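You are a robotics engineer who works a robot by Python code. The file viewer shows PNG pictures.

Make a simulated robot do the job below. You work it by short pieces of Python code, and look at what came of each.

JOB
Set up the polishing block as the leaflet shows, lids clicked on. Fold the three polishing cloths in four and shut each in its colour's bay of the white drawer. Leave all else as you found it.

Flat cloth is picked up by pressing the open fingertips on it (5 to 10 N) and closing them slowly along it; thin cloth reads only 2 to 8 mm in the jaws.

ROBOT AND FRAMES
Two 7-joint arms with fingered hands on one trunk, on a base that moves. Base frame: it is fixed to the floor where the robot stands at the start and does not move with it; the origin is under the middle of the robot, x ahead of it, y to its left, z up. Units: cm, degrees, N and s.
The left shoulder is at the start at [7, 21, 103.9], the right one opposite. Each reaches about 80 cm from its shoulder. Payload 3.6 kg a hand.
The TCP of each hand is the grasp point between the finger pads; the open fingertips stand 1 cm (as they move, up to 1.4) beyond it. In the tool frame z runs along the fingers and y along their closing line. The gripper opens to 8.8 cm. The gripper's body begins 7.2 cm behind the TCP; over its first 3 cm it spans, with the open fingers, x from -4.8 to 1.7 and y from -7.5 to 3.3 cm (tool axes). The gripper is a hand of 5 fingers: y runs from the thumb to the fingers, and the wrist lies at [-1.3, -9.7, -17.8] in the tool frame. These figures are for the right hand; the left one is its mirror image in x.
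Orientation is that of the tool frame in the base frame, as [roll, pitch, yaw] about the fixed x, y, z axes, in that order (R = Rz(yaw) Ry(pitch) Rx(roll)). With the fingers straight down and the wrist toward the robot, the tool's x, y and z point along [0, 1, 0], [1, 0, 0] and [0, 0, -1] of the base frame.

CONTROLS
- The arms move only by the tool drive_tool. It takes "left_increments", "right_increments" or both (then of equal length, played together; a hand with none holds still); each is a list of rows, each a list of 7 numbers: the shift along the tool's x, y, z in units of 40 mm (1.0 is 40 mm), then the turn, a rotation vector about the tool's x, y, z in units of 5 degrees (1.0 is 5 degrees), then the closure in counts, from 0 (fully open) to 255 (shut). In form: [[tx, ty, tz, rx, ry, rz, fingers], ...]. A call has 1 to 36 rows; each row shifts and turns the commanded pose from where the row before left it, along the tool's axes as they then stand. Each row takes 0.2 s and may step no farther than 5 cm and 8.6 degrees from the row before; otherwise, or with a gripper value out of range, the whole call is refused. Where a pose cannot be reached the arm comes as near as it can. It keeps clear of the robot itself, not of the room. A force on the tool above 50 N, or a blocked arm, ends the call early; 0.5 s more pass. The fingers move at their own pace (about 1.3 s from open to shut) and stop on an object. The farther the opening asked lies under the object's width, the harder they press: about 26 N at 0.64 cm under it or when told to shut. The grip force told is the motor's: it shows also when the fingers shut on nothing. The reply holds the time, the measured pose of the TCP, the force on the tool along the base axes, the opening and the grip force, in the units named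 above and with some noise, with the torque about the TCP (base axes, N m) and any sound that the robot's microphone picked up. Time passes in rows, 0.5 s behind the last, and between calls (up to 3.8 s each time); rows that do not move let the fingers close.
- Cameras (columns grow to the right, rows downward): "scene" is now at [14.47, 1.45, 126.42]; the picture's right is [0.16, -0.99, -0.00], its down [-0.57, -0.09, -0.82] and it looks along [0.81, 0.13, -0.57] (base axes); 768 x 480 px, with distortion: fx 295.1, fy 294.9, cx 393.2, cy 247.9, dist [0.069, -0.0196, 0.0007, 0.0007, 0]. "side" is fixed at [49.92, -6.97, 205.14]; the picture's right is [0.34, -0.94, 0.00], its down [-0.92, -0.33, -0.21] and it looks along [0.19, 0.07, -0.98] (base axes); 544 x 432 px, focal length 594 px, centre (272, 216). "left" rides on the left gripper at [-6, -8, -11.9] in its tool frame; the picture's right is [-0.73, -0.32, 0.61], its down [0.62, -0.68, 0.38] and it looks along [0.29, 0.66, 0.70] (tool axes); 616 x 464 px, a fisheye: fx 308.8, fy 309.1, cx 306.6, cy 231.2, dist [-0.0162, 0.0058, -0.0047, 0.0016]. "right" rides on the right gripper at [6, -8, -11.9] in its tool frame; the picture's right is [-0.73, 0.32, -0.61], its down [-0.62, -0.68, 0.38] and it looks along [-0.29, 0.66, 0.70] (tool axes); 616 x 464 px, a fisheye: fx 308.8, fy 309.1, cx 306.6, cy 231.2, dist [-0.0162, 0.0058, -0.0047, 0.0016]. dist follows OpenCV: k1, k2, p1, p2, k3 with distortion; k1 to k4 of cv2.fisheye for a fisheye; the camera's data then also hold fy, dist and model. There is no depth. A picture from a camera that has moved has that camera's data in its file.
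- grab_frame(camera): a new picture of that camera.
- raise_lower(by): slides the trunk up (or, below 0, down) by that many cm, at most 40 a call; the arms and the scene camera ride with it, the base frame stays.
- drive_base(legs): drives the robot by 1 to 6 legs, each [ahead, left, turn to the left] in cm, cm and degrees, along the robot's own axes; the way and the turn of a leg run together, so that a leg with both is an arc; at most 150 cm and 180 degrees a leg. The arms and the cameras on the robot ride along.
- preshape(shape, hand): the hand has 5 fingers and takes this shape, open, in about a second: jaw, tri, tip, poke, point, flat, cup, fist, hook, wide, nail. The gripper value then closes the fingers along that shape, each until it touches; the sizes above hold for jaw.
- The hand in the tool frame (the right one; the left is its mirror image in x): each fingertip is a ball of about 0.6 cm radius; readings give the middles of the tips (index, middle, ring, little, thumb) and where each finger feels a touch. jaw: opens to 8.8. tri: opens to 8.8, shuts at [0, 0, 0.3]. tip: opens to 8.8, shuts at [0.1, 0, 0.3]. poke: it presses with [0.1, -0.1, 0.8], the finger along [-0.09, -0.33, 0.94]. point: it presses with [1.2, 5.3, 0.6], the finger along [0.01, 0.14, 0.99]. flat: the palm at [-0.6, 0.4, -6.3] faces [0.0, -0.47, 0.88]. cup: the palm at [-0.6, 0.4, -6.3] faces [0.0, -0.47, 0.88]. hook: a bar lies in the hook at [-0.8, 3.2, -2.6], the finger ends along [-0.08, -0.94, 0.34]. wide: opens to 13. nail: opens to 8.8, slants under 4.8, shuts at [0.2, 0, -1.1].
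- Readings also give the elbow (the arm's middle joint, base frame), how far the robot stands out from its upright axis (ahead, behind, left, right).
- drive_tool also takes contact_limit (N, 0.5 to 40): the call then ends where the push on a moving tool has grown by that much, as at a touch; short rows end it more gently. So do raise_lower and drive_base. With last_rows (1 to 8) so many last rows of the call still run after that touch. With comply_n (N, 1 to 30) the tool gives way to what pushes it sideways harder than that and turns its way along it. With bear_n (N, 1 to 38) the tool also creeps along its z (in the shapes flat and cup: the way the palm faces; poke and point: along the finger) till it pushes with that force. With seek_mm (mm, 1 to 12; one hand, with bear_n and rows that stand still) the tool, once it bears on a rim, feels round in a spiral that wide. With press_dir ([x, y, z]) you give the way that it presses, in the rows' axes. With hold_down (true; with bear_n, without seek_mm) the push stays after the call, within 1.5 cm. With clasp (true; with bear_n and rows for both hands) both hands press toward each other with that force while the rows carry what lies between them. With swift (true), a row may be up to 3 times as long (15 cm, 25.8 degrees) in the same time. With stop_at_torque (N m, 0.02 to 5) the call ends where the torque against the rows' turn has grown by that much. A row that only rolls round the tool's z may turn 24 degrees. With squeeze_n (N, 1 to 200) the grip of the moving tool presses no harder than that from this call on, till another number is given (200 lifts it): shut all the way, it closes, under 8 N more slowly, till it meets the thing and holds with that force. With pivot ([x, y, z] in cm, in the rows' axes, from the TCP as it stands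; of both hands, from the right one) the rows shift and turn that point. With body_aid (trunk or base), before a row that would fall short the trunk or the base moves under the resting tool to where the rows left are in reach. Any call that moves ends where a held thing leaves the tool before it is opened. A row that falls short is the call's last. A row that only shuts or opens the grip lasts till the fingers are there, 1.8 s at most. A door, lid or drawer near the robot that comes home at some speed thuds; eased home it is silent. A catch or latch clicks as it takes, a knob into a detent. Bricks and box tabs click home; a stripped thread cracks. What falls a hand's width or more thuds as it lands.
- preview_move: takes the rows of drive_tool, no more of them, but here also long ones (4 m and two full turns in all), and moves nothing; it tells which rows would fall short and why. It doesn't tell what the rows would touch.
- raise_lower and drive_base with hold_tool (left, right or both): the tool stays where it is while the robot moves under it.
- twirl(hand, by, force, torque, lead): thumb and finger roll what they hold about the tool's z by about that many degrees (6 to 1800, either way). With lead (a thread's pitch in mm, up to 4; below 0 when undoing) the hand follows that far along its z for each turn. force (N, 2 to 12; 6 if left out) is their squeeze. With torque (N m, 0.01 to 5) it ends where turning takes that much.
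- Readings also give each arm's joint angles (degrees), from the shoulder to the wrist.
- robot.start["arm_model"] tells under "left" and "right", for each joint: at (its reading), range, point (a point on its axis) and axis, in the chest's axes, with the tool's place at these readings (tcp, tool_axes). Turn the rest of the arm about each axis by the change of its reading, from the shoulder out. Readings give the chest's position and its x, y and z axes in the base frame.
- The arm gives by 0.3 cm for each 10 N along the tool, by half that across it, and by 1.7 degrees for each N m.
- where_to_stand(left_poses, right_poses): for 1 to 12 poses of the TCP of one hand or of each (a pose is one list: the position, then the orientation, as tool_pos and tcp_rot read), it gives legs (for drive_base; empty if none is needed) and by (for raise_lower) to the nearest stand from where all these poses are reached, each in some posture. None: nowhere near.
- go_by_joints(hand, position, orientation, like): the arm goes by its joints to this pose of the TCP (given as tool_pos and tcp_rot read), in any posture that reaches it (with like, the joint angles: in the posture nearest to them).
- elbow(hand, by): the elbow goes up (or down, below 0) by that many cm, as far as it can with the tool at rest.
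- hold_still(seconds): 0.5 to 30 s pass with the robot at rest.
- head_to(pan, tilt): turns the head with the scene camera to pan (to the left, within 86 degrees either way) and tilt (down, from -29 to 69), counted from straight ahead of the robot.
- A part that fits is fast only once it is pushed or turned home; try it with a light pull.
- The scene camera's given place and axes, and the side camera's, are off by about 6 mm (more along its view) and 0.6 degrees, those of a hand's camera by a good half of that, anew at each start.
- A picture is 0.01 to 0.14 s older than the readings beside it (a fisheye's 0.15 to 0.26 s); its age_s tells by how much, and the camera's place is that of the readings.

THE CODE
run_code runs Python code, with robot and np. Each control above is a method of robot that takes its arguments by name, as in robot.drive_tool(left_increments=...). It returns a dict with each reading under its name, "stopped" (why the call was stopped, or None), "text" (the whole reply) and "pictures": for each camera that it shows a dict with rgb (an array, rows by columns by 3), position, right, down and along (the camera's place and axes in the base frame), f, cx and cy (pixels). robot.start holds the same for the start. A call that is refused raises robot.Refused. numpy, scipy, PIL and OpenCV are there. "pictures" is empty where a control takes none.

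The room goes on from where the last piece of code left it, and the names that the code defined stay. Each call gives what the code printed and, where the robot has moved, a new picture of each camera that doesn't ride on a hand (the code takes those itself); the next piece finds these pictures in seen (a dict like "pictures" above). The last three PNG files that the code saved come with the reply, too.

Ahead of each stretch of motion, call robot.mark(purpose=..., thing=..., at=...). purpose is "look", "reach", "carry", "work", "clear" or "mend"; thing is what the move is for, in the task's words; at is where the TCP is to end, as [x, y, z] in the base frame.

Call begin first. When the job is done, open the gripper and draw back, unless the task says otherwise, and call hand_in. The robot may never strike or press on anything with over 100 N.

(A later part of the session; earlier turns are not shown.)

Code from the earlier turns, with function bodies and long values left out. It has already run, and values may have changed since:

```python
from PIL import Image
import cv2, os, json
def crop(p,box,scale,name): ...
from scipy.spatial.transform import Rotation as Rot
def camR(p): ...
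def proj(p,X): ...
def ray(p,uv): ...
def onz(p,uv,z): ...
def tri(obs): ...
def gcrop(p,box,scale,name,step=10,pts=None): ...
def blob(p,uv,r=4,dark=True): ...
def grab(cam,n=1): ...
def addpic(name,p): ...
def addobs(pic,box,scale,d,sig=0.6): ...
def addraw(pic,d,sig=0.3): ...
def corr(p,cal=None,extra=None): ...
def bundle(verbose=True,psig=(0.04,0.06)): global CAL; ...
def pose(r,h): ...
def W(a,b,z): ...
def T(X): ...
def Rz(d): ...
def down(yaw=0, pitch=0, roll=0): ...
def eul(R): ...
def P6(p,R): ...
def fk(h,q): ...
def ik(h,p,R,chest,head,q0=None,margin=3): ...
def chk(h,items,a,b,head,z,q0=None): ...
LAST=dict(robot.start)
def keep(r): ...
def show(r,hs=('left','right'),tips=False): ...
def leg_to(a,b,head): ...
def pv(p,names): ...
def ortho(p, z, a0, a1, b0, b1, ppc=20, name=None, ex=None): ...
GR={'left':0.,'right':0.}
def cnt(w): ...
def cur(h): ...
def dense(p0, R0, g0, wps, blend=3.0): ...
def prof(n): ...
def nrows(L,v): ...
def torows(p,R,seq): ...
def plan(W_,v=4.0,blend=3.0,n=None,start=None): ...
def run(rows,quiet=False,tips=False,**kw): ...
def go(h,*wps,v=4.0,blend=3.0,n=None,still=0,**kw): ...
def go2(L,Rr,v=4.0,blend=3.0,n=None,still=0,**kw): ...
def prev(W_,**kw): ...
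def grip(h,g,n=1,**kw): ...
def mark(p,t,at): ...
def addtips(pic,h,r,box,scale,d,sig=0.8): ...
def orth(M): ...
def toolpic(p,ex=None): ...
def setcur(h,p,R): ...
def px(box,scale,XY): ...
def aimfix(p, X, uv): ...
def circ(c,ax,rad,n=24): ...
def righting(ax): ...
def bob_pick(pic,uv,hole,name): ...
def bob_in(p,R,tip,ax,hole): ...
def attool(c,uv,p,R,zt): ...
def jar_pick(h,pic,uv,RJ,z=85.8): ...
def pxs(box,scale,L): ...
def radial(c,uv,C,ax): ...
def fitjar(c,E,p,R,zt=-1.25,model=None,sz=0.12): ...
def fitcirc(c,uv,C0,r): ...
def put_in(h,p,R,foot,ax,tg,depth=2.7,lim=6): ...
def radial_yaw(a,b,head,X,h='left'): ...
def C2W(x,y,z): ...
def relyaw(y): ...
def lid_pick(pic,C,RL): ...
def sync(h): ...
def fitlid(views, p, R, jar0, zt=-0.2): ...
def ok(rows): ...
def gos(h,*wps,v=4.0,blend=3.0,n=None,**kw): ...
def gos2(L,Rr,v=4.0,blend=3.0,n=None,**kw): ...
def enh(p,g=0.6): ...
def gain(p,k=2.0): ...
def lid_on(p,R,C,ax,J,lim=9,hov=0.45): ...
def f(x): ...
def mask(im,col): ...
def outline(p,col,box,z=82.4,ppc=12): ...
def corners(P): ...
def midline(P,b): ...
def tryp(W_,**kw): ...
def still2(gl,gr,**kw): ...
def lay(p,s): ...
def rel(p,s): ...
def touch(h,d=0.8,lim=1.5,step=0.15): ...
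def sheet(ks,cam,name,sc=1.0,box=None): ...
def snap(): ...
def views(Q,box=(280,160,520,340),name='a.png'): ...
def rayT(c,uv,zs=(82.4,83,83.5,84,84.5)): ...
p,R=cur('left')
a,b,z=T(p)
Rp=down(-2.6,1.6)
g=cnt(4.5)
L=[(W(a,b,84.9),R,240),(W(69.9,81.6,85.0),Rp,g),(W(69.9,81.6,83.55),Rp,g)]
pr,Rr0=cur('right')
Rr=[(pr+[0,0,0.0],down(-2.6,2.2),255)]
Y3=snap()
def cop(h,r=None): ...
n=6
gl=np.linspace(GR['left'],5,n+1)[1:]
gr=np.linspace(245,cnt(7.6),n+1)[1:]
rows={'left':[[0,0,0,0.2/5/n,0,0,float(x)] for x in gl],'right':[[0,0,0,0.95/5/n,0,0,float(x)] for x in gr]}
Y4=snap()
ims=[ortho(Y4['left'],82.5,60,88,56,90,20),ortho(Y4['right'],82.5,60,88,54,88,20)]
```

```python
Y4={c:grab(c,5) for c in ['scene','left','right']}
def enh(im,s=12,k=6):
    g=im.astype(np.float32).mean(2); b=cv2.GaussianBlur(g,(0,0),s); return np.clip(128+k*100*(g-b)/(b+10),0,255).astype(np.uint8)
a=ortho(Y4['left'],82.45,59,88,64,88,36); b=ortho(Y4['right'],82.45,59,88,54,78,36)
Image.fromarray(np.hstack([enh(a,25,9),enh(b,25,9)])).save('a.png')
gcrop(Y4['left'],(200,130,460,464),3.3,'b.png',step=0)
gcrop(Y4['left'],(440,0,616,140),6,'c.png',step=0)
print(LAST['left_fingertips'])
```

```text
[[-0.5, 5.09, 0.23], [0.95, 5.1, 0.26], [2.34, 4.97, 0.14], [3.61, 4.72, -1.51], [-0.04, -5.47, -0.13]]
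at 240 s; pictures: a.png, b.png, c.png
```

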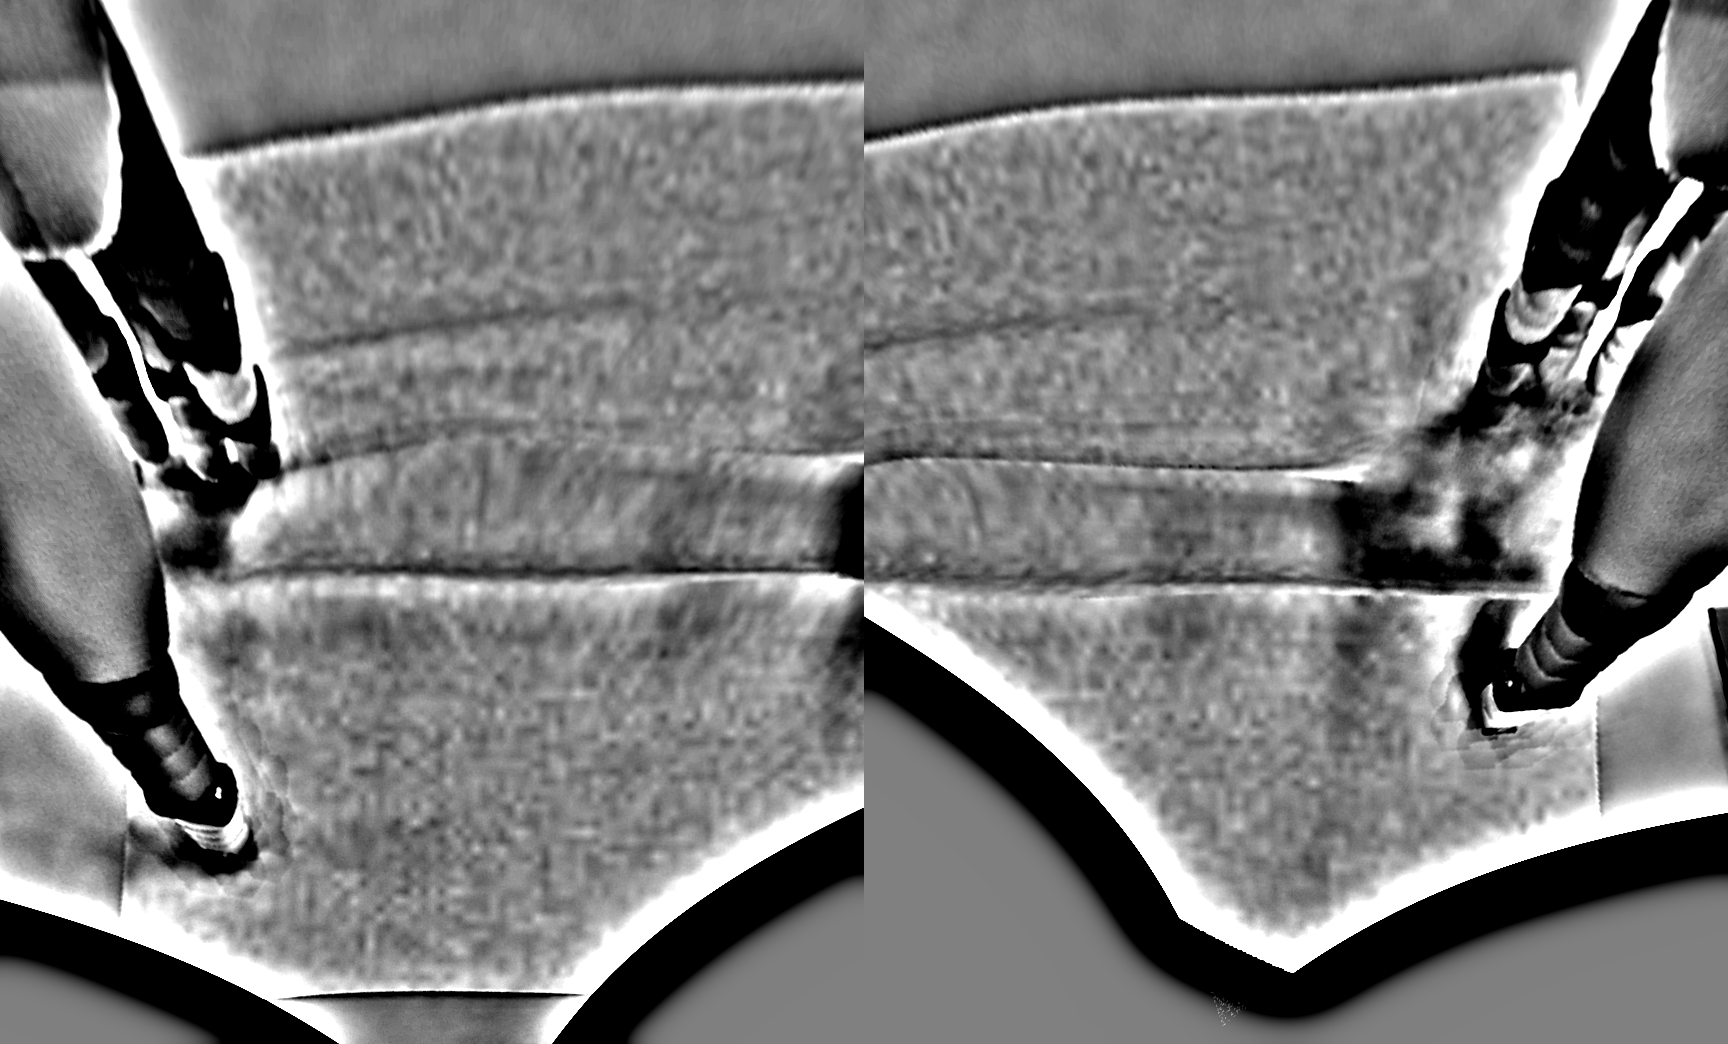

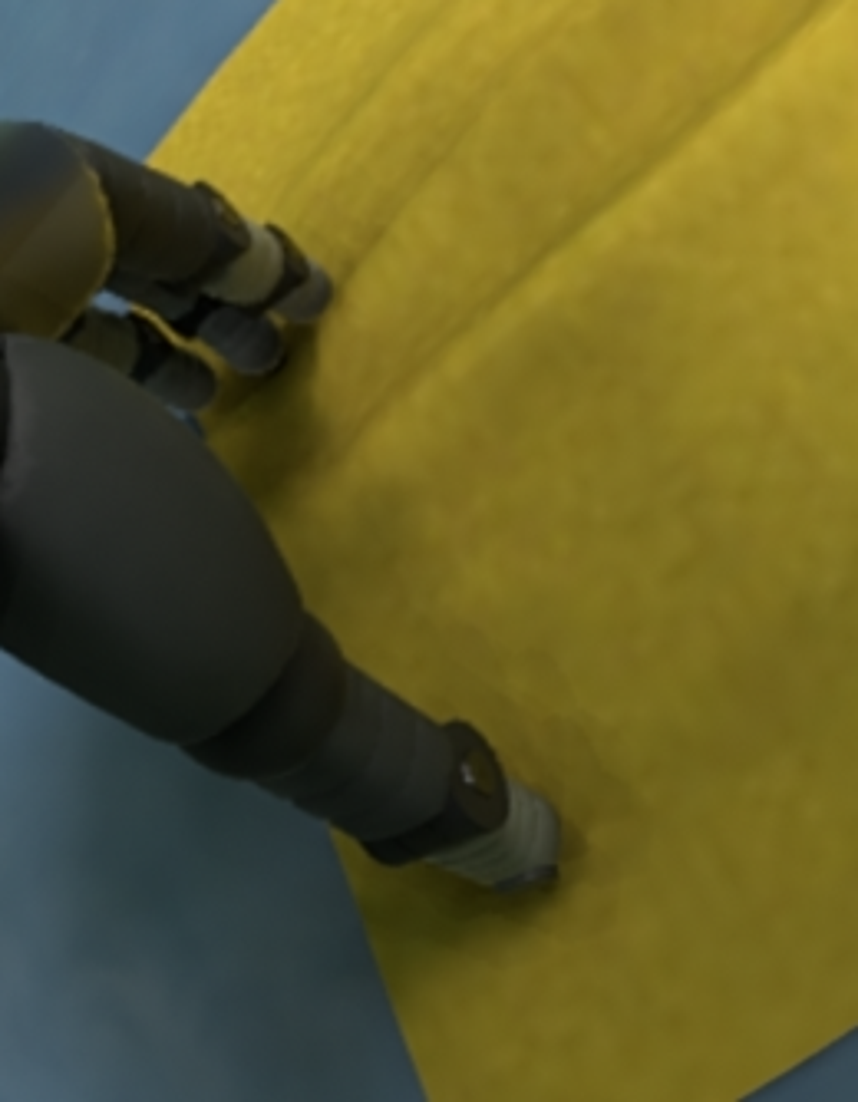

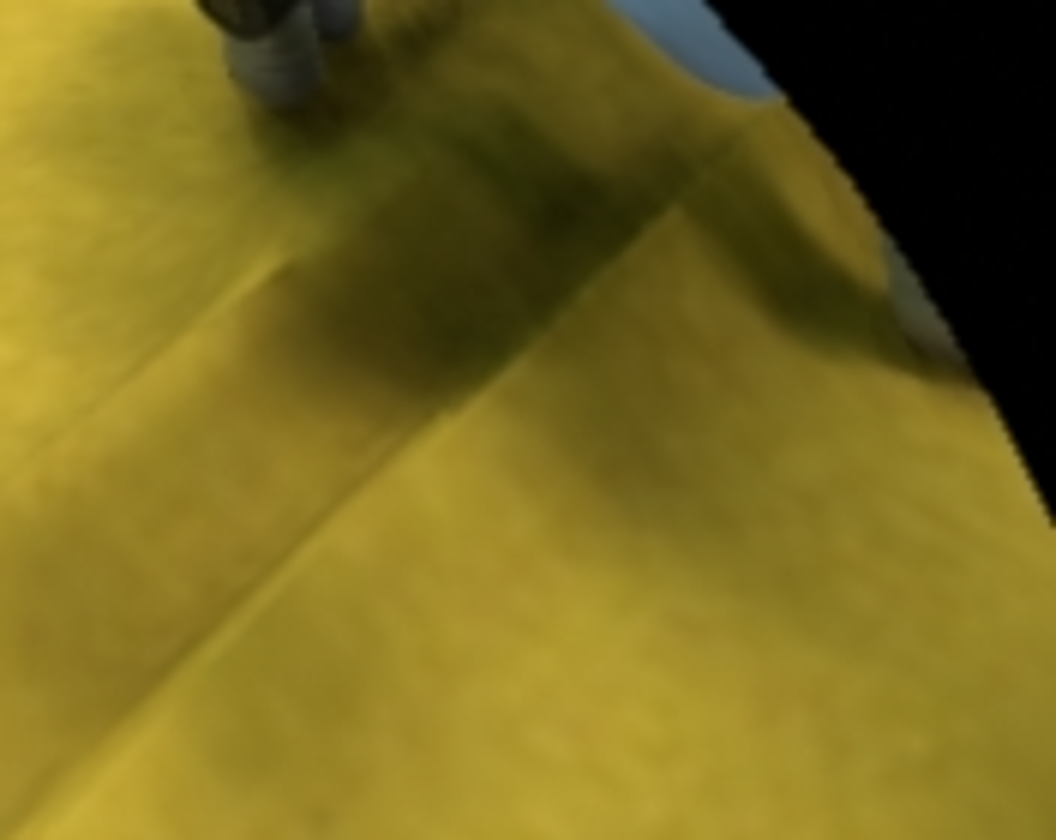

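```python
mark('mend','yellow polishing cloth',W(86.3,82.0,83.2))
pl,Rl=cur('left'); pr,Rr0=cur('right'); g=cnt(0.8)
Rp=down(0,1.0)
L=[(pl+[0,0,3.0],Rl,GR['left']),(W(81.2,82.2,85.8),Rp,g),(W(81.2,82.2,83.75),Rp,g)]
Rr=[(pr+[0,0,2.8],Rr0,GR['right']),(W(83.0,61.3,85.8),Rp,g),(W(83.0,61.3,83.6),Rp,g)]
r=gos2(L,Rr,n=11,blend=1.5)
for h in ['left','right']: sync(h); print(T(cur(h)[0]).round(2))
Y5=snap(); views(Y5,(300,170,480,320))
```

```text
t 242.7 stopped None
  left T [81.   82.11 83.62] rot [-0.5  0.2  0.1] F [ 0.15 -0.48  0.9 ] M [-0.04  0.01 -0.03] w 0.98 gf 0.1 q [51.9, 34.1, -74.9, 94.3, 24.4, -66.3, 65.8]
  right T [83.01 61.31 83.4 ] rot [-0.8  0.2 -0.1] F [ 0.78 -0.8   0.3 ] M [-0.01 -0.02  0.01] w 0.66 gf 0.1 q [61.5, 29.4, -87.0, 87.8, 28.4, -62.7, 73.5]
  > left joints allow a turn about the tool's z of: [120.0, -20.0]
  > right joints allow a turn about the tool's z of: [90.0, -40.0]
[80.96 82.06 83.6 ]
[83.   61.31 83.32]
at 243 s; pictures: scene, side, a.png
```

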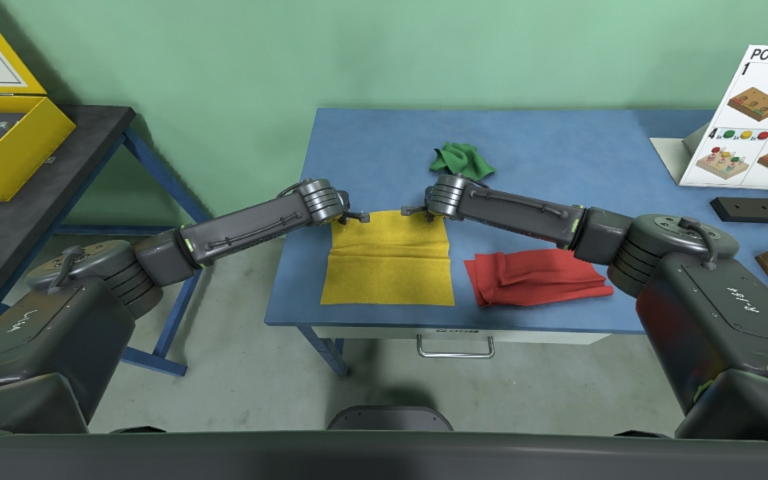

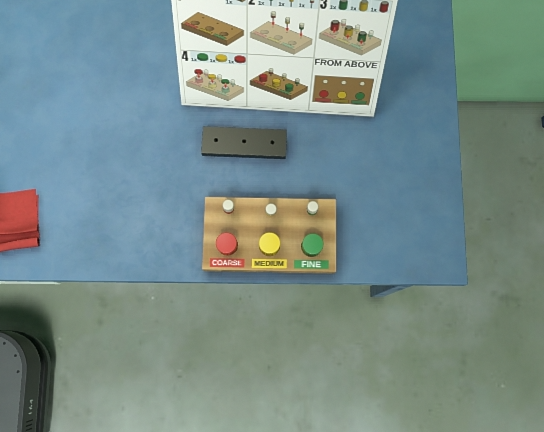

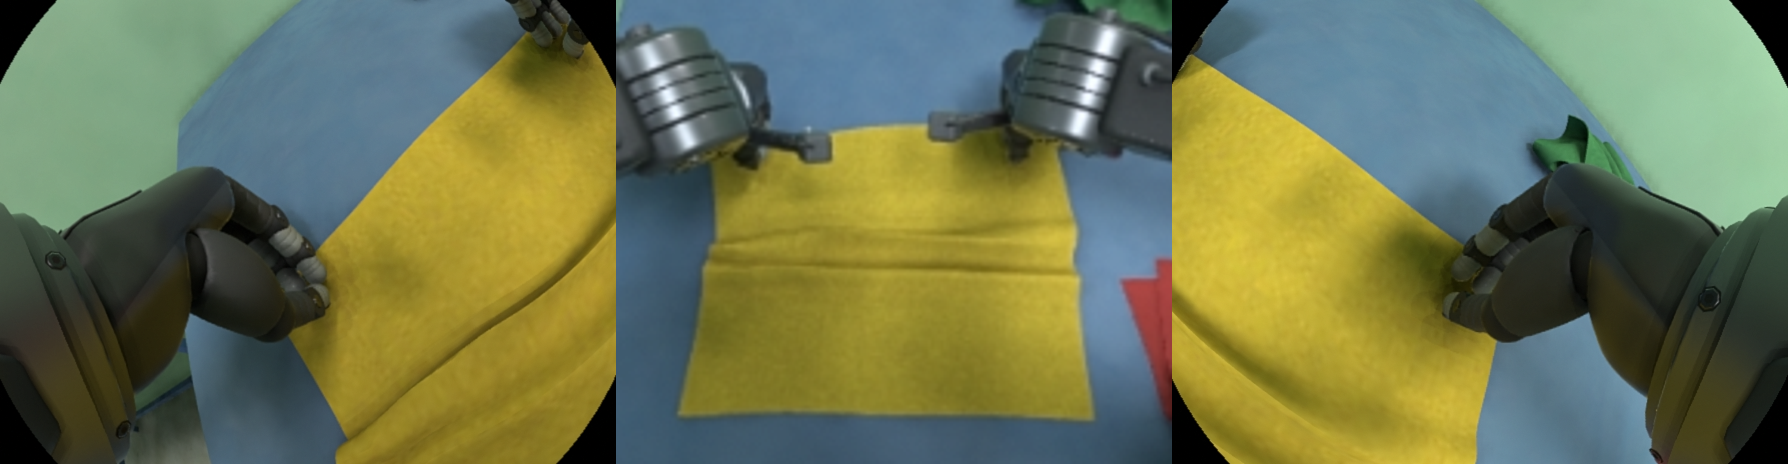

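```python
def slide(ds,n,pre=3,**kw):
    rows={}
    for h,d in ds.items():
        p,R=cur(h); s=R.T@W(d[0],d[1],0)/4
        u=np.diff(np.r_[0,prof(n)])
        rows[h]=[[0.]*6+[GR[h]]]*pre+[[*(s*k),0,0,0,GR[h]] for k in u]
    return run(rows,**kw)
r=slide({'left':(5.3,-0.3),'right':(3.0,0)},7,bear_n=4)
Y6=snap(); views(Y6,(300,170,480,320))
ortho(Y6['scene'],82.4,54,94,52,92,18,'b.png')
```

```text
t 245.3 stopped None
  left T [86.23 81.76 82.97] rot [-0.5  0.1  0.1] F [-1.45  0.08  4.6 ] M [-0.01  0.06  0.01] w 0.56 gf 0.0 q [55.0, 27.1, -73.6, 78.5, 28.1, -60.1, 58.8]
  right T [85.95 61.48 82.99] rot [-0.8  0.2 -0.1] F [ 0.31 -0.64  0.7 ] M [-0.01  0.    0.01] w 0.96 gf 0.1 q [62.1, 25.7, -86.0, 78.5, 30.7, -58.5, 69.1]
  > left joints allow a turn about the tool's z of: [90.0, -80.0]
  > right joints allow a turn about the tool's z of: [80.0, -40.0]
at 246 s; pictures: scene, side, a.png, b.png
```

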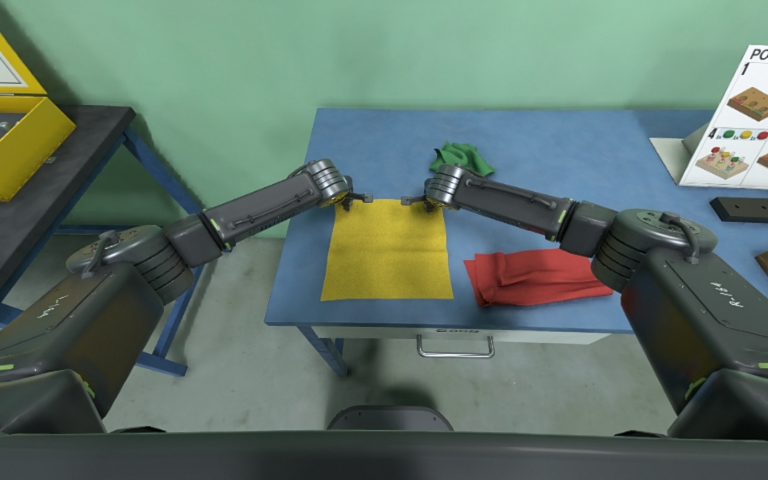

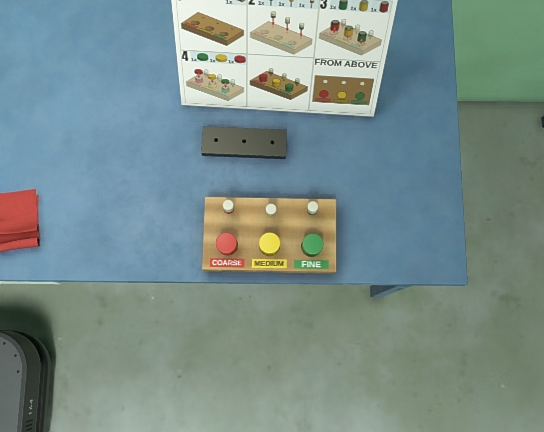

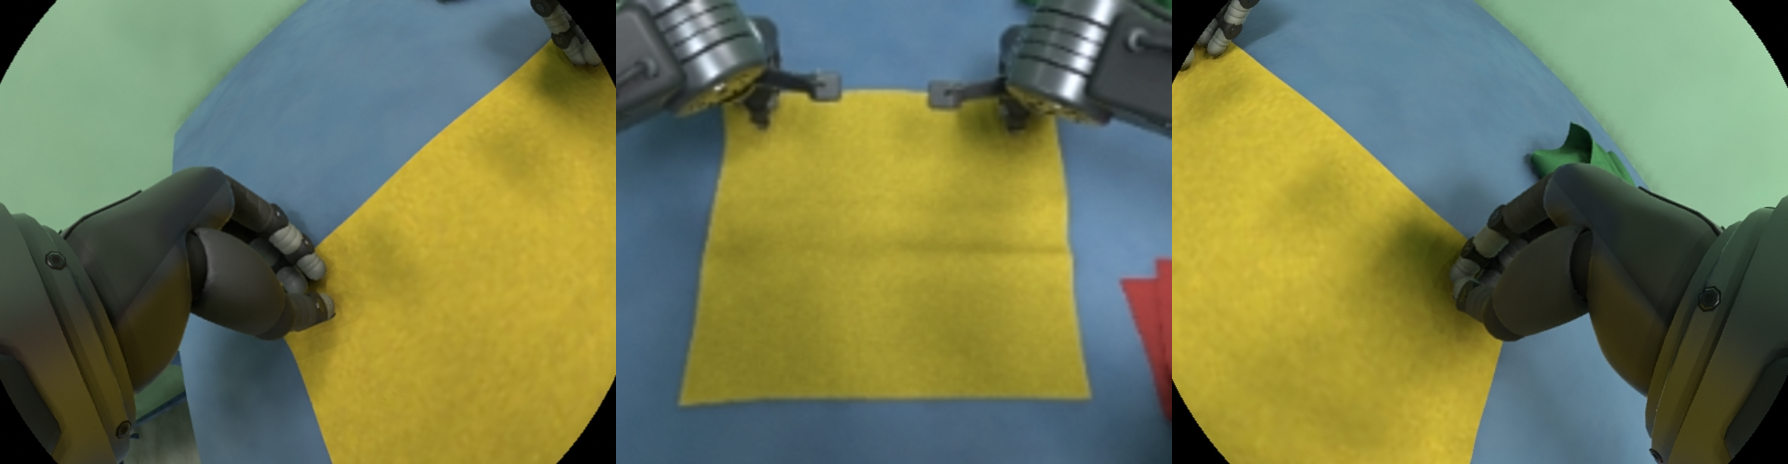

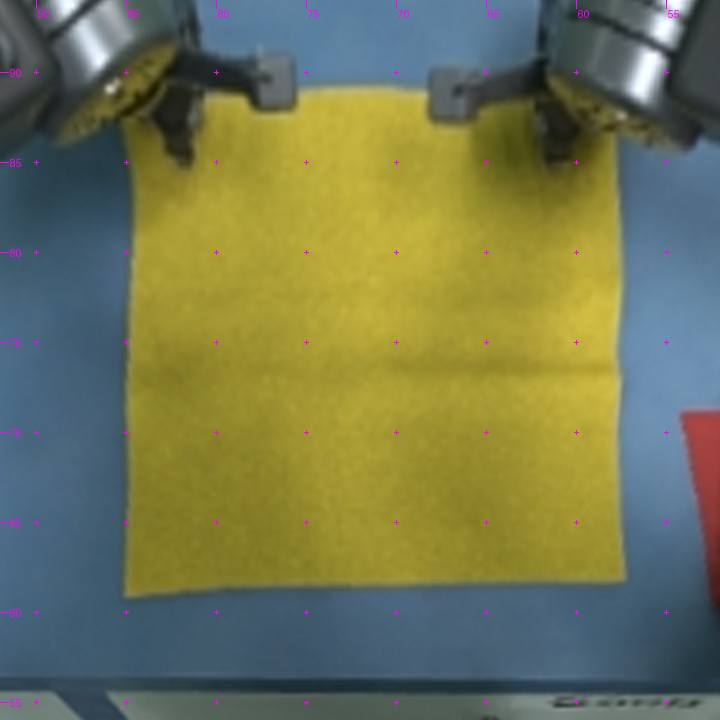

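```python
Py,ar=outline(Y6['scene'],'yellow',(55,94,54,92)); print(corners(Py),ar)
for b in (81.6,76,71,66,60.8): 
    s=Py[np.abs(Py[:,1]-b)<0.4,0]; print(b,s.min().round(2),s.max().round(2))
for h,b in (('left',79),('right',64)):
    P_,_=outline(Y6[h],'yellow',(80,94,54,92)); s=P_[np.abs(P_[:,1]-b)<0.4,0]; print(h,s.max())
aL,aR=74.95,75.45
mark('reach','yellow polishing cloth',W(aL,81.6,83.2))
pl,Rl=cur('left'); pr,Rr0=cur('right'); g=cnt(4.4); Rp=down(0.8,1.5)
L=[(pl+[0,0,2.0],Rl,GR['left']),(W(aL,81.6,85.2),Rp,g),(W(aL,81.6,83.8),Rp,g)]
Rr=[(pr+[0,0,2.0],Rr0,GR['right']),(W(aR,60.9,85.2),Rp,g),(W(aR,60.9,83.75),Rp,g)]
r=gos2(L,Rr,n=9,blend=1.0)
for h in ['left','right']: sync(h); p,R=cur(h); print(T(p).round(2),np.degrees(Rot.from_matrix(Rp.T@R).as_rotvec()).round(2))
Y7=snap(); views(Y7,(300,170,480,320))
Py,ar=outline(Y7['scene'],'yellow',(55,94,54,92)); print(corners(Py),ar)
for b in (81.6,76,71,66,60.9): print(b,np.round(midline(Py,b),2))
```

```text
{'FL': array([88.17, 87.17]), 'FR': array([87.17, 57.42]), 'NL': array([61.17, 84.83]), 'NR': array([61.92, 57.67])} 712.3298611111111
81.6 61.25 86.58
76 61.58 88.25
71 61.58 88.83
66 61.83 87.5
60.8 61.83 89.42
left 88.83333333333333
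right 89.0
t 247.9 stopped None
  left T [74.84 81.67 83.63] rot [-1.4  0.  -1.2] F [-0.38  0.13  0.6 ] M [-0.01 -0.01  0.01] w 4.27 gf 0.2 q [46.1, 38.5, -74.9, 108.5, 17.2, -73.9, 73.3]
  right T [75.5  60.7  83.68] rot [-1.6  0.2 -0.9] F [0.19 0.25 0.  ] M [-0.01  0.    0.02] w 4.32 gf 0.1 q [56.8, 37.3, -87.8, 106.7, 20.6, -70.7, 80.9]
  > left joints allow a turn about the tool's z of: [170.0, -10.0]
  > right joints allow a turn about the tool's z of: [120.0, -60.0]
[74.81 81.61 83.6 ] [ 0.13 -0.02 -0.39]
[75.52 60.71 83.62] [-0.1   0.22 -0.14]
{'FL': array([87.92, 84.92]), 'FR': array([88.42, 58.17]), 'NL': array([61.17, 84.83]), 'NR': array([61.92, 57.67])} 612.7708333333334
81.6 [74.75 27.  ]
76 [75.08 27.  ]
71 [75.21 27.25]
66 [75.12 26.75]
60.9 [75.12 26.58]
at 248 s; pictures: scene, side, a.png
```

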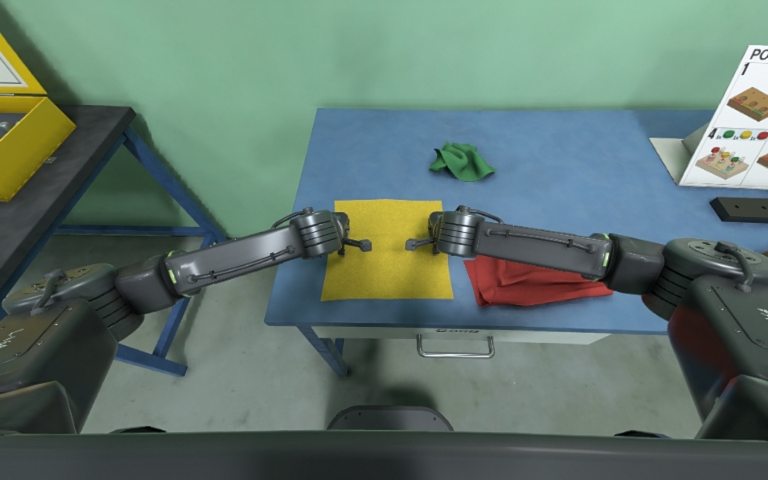

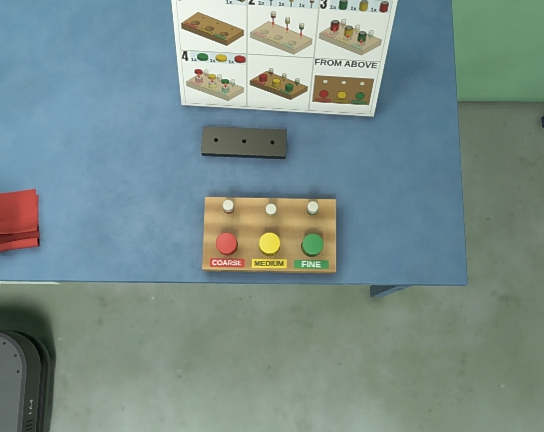

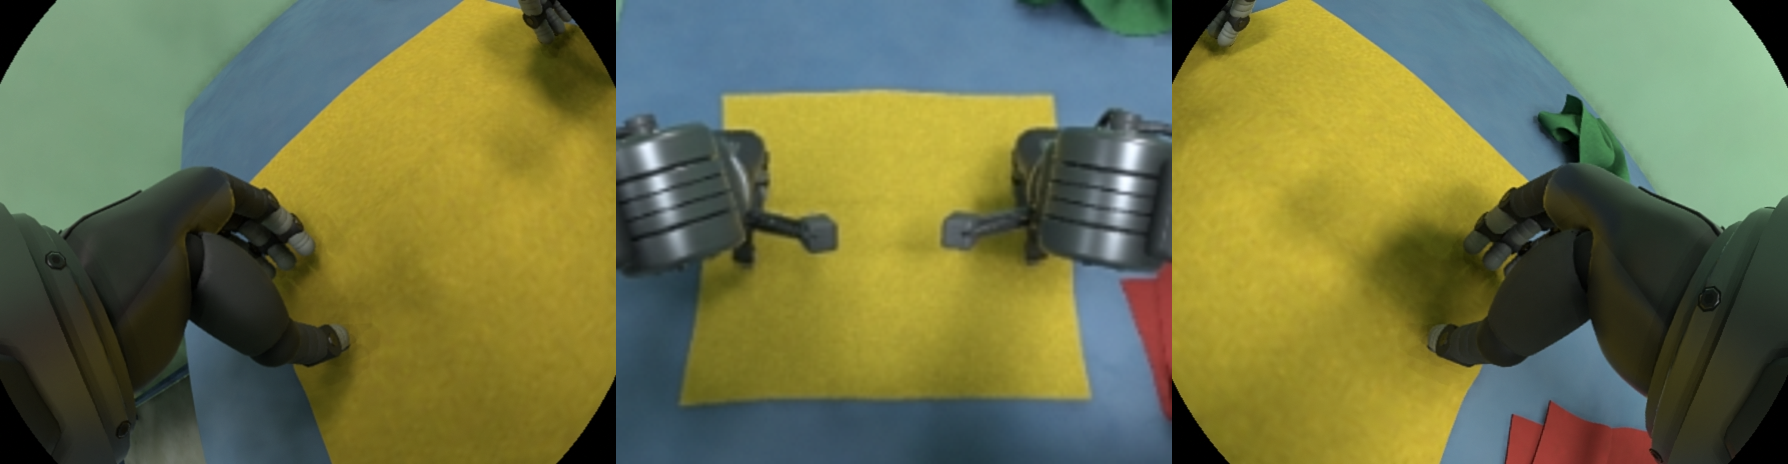

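```python
g=GR['left']
rows={'left':[[0,0,0.3/4,0,0,0,g]]+[[0.]*6+[g]]*4,'right':[[0,-0.22/4,0.3/4,0,0,0,g]]+[[0.]*6+[g]]*4}
r=run(rows,bear_n=8,tips=True)
print([cop(h) for h in ['left','right']])
```

```text
t 249.1 stopped None
  left T [74.89 81.65 83.13] rot [-1.2 -0.2 -1.1] F [ 0.95 -0.01 10.  ] M [0.02 0.34 0.01] w 4.36 gf 0.0 q [45.6, 38.0, -75.0, 107.1, 17.1, -72.8, 73.1]
   tips [[-0.45, 2.67, 0.28], [0.92, 2.76, 0.29], [2.33, 2.86, 0.19], [3.49, 2.97, -0.99], [0.07, -2.78, 0.27]]
  right T [75.28 60.84 82.98] rot [-1.3  0.3 -1. ] F [ 1.01 -0.45  8.6 ] M [0.01 0.24 0.  ] w 4.35 gf 0.2 q [56.0, 37.0, -87.8, 105.7, 20.2, -69.8, 80.8]
   tips [[0.53, 2.75, 0.46], [-0.95, 2.79, 0.23], [-2.36, 2.82, -0.04], [-3.64, 2.98, -1.04], [-0.04, -2.82, 0.21]]
  > left_mean force: [0.19, 0.14, 6.67]
  > right_mean force: [0.41, -0.02, 6.52]
  > left joints allow a turn about the tool's z of: [170.0, -10.0]
  > right joints allow a turn about the tool's z of: [120.0, -60.0]
[(-3.5, 10.0), (-2.9, 8.6)]
at 249 s; pictures: scene, side
```

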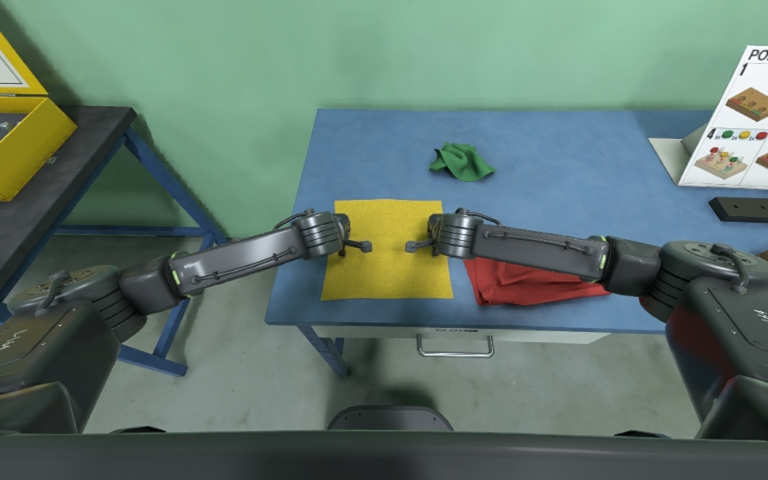

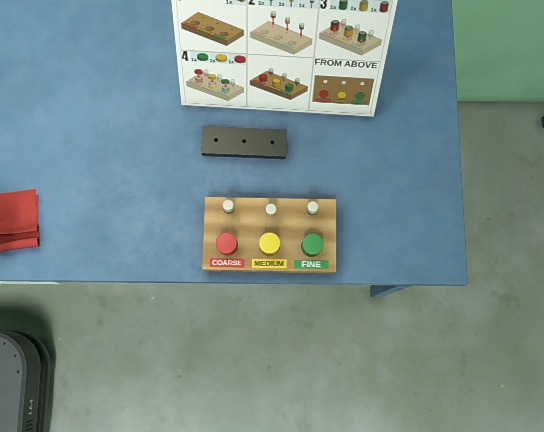

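```python
g=GR['left']
rows={'left':[[0,0,0,1.2/5,0,0,g]],'right':[[0,0,0,1.0/5,0,0,g]]}
r=run(rows,tips=True)
print([cop(h) for h in ['left','right']])
```

```text
t 249.9 stopped None
  left T [74.92 81.66 83.09] rot [-0.5 -0.2 -1.2] F [0.64 0.63 8.7 ] M [-0.    0.15  0.  ] w 4.37 gf 0.0 q [45.8, 37.9, -74.8, 106.8, 18.0, -72.9, 72.7]
   tips [[-0.45, 2.67, 0.28], [0.92, 2.76, 0.29], [2.33, 2.86, 0.19], [3.49, 2.97, -0.99], [0.14, -2.96, 0.12]]
  right T [75.25 60.73 82.99] rot [-0.5 -0.1 -1.1] F [0.19 0.25 7.7 ] M [ 0.02  0.22 -0.01] w 4.42 gf 0.1 q [56.4, 36.7, -87.8, 105.3, 21.4, -70.1, 80.0]
   tips [[0.53, 2.75, 0.46], [-0.95, 2.79, 0.23], [-2.36, 2.82, -0.04], [-3.64, 2.98, -1.04], [0.03, -2.91, 0.4]]
  > left joints allow a turn about the tool's z of: [160.0, -10.0]
  > right joints allow a turn about the tool's z of: [110.0, -50.0]
[(-1.8, 8.7), (-2.9, 7.7)]
at 250 s; pictures: scene, side
```

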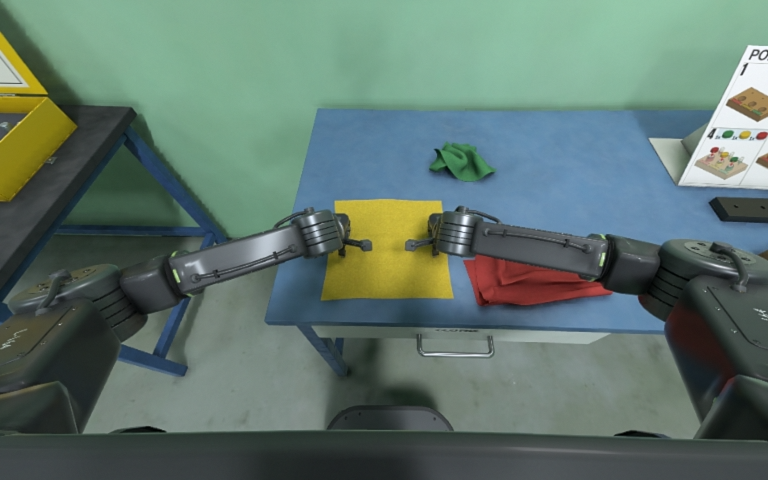

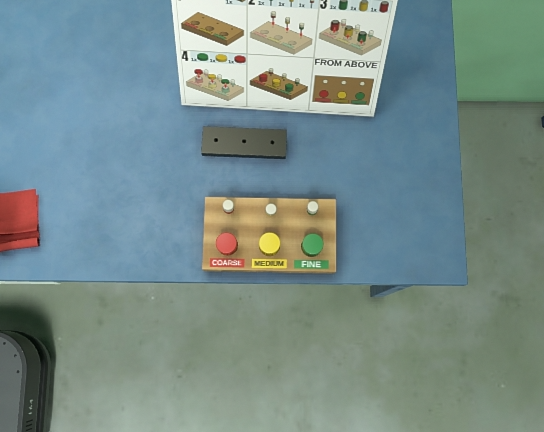

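```python
mark('work','yellow polishing cloth',cur('left')[0])
gs=np.linspace(GR['left'],cnt(2.2),4)[1:]
rows={'left':[[0.]*6+[float(x)] for x in gs],'right':[[0,0,0.005*(i==0),0.7/5*(i==0),0,0,float(x)] for i,x in enumerate(gs)]}
r=run(rows,tips=True)
print([cop(h) for h in ['left','right']])
Y8=snap(); views(Y8,(300,170,480,320))
ortho(Y8['scene'],82.4,54,94,52,92,18,'b.png')
def pinchview(Q,name='c.png',s=3.2,gn=1.5):
    a=Image.fromarray(Q['left']['rgb']).crop((220,170,480,420)); b=Image.fromarray(Q['right']['rgb']).crop((136,170,396,420))
    im=np.hstack([np.array(x.resize((int(260*s),int(250*s)),Image.BICUBIC)) for x in (a,b)]).astype(float)
    Image.fromarray(np.clip(255*(im*gn/255)**0.9,0,255).astype(np.uint8)).save(name)
pinchview(Y8)
```

```text
t 251.1 stopped None
  left T [74.9  81.68 82.83] rot [-0.8 -0.2 -1.2] F [0.64 0.31 5.3 ] M [-0.05 -0.07  0.  ] w 1.23 gf 4.9 q [45.6, 37.9, -74.9, 106.8, 17.4, -72.7, 73.0]
   tips [[-0.51, 0.9, 0.24], [0.91, 0.92, 0.21], [2.35, 0.87, 0.04], [3.62, 1.1, -0.96], [-0.02, 0.19, -0.27]]
  right T [75.33 60.8  82.88] rot [-0.4  0.  -1.2] F [ 1.53 -1.38  6.  ] M [ 0.01 -0.08 -0.02] w 1.59 gf 6.0 q [56.3, 36.7, -87.7, 105.1, 21.6, -69.9, 79.8]
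   tips [[0.5, 1.26, 0.2], [-1.01, 1.31, 0.1], [-2.42, 1.16, 0.14], [-3.67, 1.18, -0.98], [0.34, 0.11, -0.25]]
  > left_mean force: [0.26, 0.09, 3.85]
  > right_mean force: [0.76, 0.2, 5.86]
  > left joints allow a turn about the tool's z of: [160.0, -10.0]
  > right joints allow a turn about the tool's z of: [110.0, -50.0]
[(1.1, 5.3), (1.0, 6.0)]
at 252 s; pictures: scene, side, a.png, b.png, c.png
```

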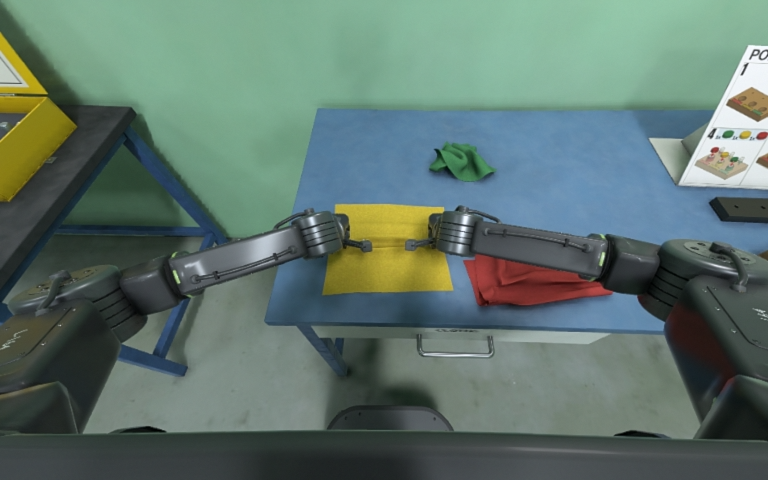

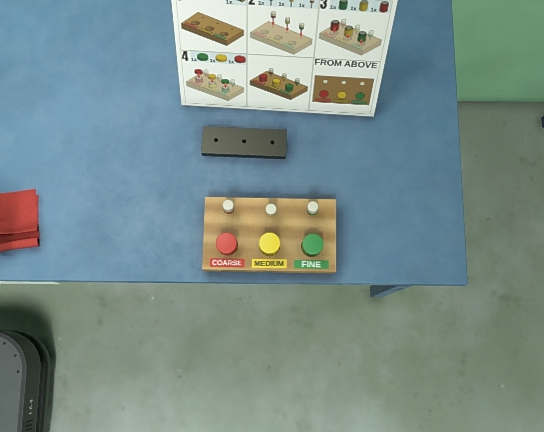

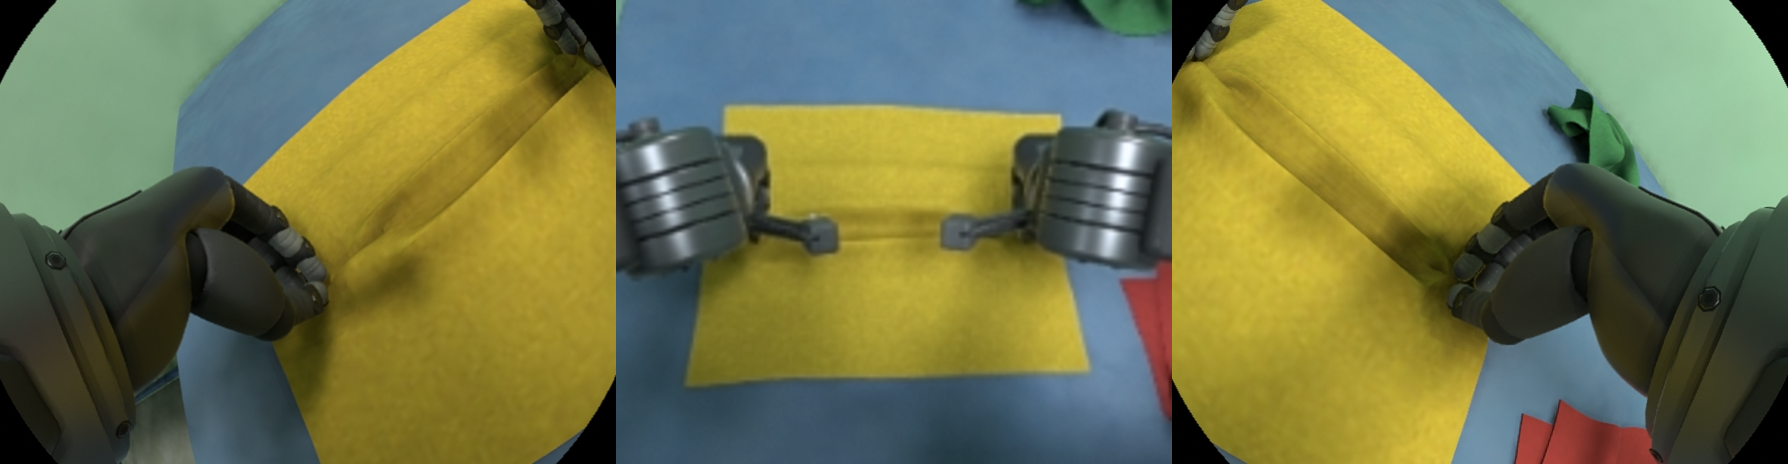

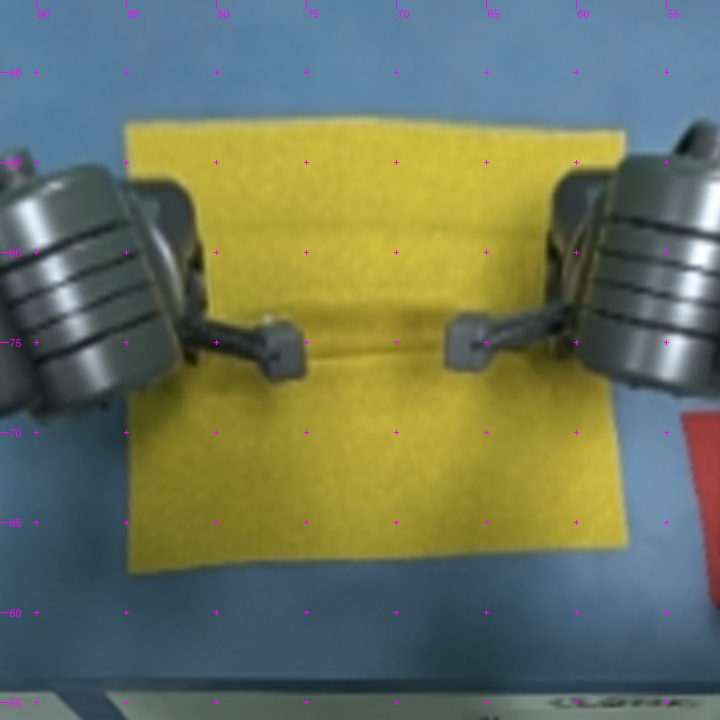

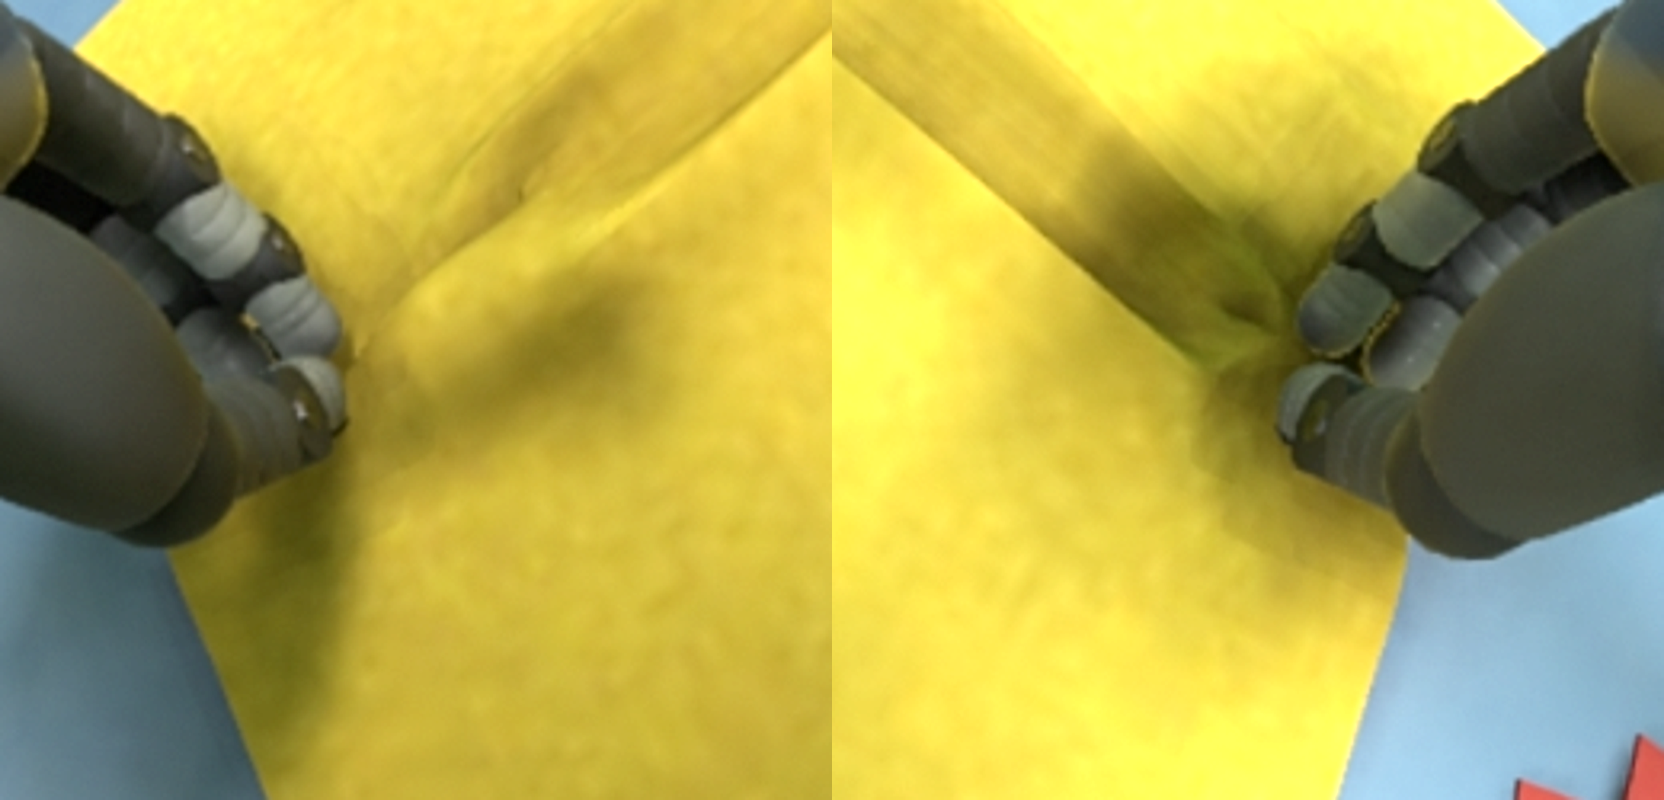

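```python
q0={h:np.array(LAST[h+'_joint angles']) for h in ['left','right']}
for ba,cz in [(24.5,121.6),(19,121.6),(15,121.6),(15,116),(19,116)]:
  for toe in (0,15):
    h='left'; s=-1
    it=[('drag',W(66,81.5,85),down(s*toe,50)),('edge',W(55.6,81.5,82.5),down(s*toe,55)),('pre',W(53.5,81.5,82.5),down(s*toe,55)),('apex',W(68,81.5,95),down(s*toe/2,25)),('end',W(82,81.5,84),down(0,0)),('end-10',W(82,81.5,84),down(0,-12))]
    print(ba,cz,toe,chk(h,it,ba,70.2,0,cz,q0[h]))
```

```text
24.5 121.6 0 drag:e0.0 m28(j4) elz94 | edge:e0.0 m10(j6) elz96 | pre:e0.0 m7(j6) elz97 | apex:e0.0 m5(j4) elz91 | end:e0.0 m7(j6) elz97 | end-10:e0.0 m3(j6) elz102
24.5 121.6 15 drag:e0.0 m27(j4) elz97 | edge:e0.0 m19(j6) elz99 | pre:e0.0 m16(j6) elz99 | apex:e0.0 m4(j4) elz95 | end:e0.0 m7(j6) elz97 | end-10:e0.0 m3(j6) elz102
19 121.6 0 drag:e0.0 m34(j6) elz93 | edge:e0.0 m17(j6) elz95 | pre:e0.0 m14(j6) elz96 | apex:e0.0 m7(j6) elz92 | end:e0.0 m13(j6) elz99 | end-10:e0.0 m5(j6) elz102
19 121.6 15 drag:e0.0 m34(j4) elz96 | edge:e0.0 m26(j6) elz98 | pre:e0.0 m24(j6) elz99 | apex:e0.0 m10(j6) elz96 | end:e0.0 m13(j6) elz99 | end-10:e0.0 m5(j6) elz102
15 121.6 0 drag:e0.0 m40(j4) elz92 | edge:e0.0 m22(j6) elz94 | pre:e0.0 m19(j6) elz95 | apex:e0.0 m6(j6) elz96 | end:e0.0 m19(j6) elz101 | end-10:e0.0 m13(j6) elz105
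15 121.6 15 drag:e0.0 m40(j4) elz94 | edge:e0.0 m32(j6) elz97 | pre:e0.0 m29(j6) elz98 | apex:e0.0 m13(j6) elz96 | end:e0.0 m19(j6) elz101 | end-10:e0.0 m13(j6) elz105
15 116 0 drag:e0.0 m30(j4) elz85 | edge:e0.0 m24(j4) elz89 | pre:e0.0 m23(j4) elz90 | apex:e0.0 m3(j6) elz115 | end:e0.0 m9(j6) elz97 | end-10:e0.0 m3(j6) elz100
15 116 15 drag:e0.0 m29(j4) elz86 | edge:e0.0 m23(j4) elz92 | pre:e0.0 m21(j4) elz93 | apex:e0.0 m4(j6) elz92 | end:e0.0 m9(j6) elz97 | end-10:e0.0 m3(j6) elz100
19 116 0 drag:e0.0 m24(j4) elz88 | edge:e0.0 m21(j4) elz90 | pre:e0.0 m19(j6) elz91 | apex:e0.0 m3(j6) elz125 | end:e0.0 m4(j6) elz95 | end-10:e0.0 m3(j6) elz101
19 116 15 drag:e0.0 m23(j4) elz90 | edge:e0.0 m20(j4) elz94 | pre:e0.0 m19(j4) elz94 | apex:e0.0 m3(j6) elz105 | end:e0.0 m4(j6) elz95 | end-10:e0.0 m3(j6) elz101
at 252 s; pictures: none, as the robot has not moved
```

```python
def thumb_tcp(c,R,w=3.0): return np.array(c)-R@np.array([0,-(w/2+0.6),0.3])
RL=down(-10,40); RR=down(10,40); g=cnt(3.0)
pL=thumb_tcp(W(65.4,82.0,83.55),RL); pR=thumb_tcp(W(66.7,60.2,83.55),RR)
mark('mend','yellow polishing cloth',pL)
pl,Rl=cur('left'); pr,Rr0=cur('right')
L=[(pl+[0,0,2.6],Rl,GR['left']),(pL+W(1.5,0,1.6),down(-9,34),g),(pL,RL,g)]
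Rr=[(pr+[0,0,2.6],Rr0,GR['right']),(pR+W(1.5,0,1.6),down(9,34),g),(pR,RR,g)]
r=gos2(L,Rr,v=3.6,blend=1.5,tips=True)
for h,Rp in (('left',RL),('right',RR)): sync(h); p,R=cur(h); print(T(p).round(2),T(p+R@np.array(LAST[h+'_fingertips'][4])).round(2),np.degrees(Rot.from_matrix(Rp.T@R).as_rotvec()).round(2))
Y9=snap(); views(Y9,(290,170,490,340))
Py,ar=outline(Y9['scene'],'yellow',(55,94,54,92)); print(corners(Py),ar)
ortho(Y9['scene'],82.4,50,92,52,92,18,'b.png')
```

```text
t 254.2 stopped None
  left T [66.78 81.76 84.77] rot [-39.4  -3.7   9.6] F [-0.41  0.35 -0.5 ] M [-0.02 -0.02 -0.02] w 3.13 gf 0.0 q [24.7, 50.1, -83.9, 122.2, -51.1, -65.0, 99.3]
   tips [[-0.53, 2.18, 0.38], [0.82, 2.04, 0.35], [2.2, 2.14, 0.13], [3.57, 2.24, -0.98], [0.05, -2.2, 0.21]]
  right T [68.12 60.55 84.97] rot [-39.3   3.6  -9.1] F [0.22 0.03 0.6 ] M [0.03 0.01 0.01] w 3.07 gf 0.0 q [34.2, 46.4, -92.7, 120.2, -47.2, -70.9, 101.4]
   tips [[0.49, 2.13, 0.32], [-0.93, 2.02, 0.33], [-2.25, 2.06, 0.06], [-3.69, 2.34, -1.06], [0.01, -2.09, 0.19]]
  > left joints allow a turn about the tool's z of: [110.0, -90.0]
  > right joints allow a turn about the tool's z of: [80.0, -110.0]
[66.77 81.8  84.85] [65.24 82.12 83.29] [ 0.52 -0.17 -0.1 ]
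[68.18 60.57 84.93] [66.7  60.34 83.46] [ 0.59 -0.02  0.54]
{'FL': array([86.42, 84.83]), 'FR': array([86.42, 57.92]), 'NL': array([62.42, 82.17]), 'NR': array([63.08, 59.92])} 588.7638888888889
at 254 s; pictures: scene, side, a.png, b.png
```

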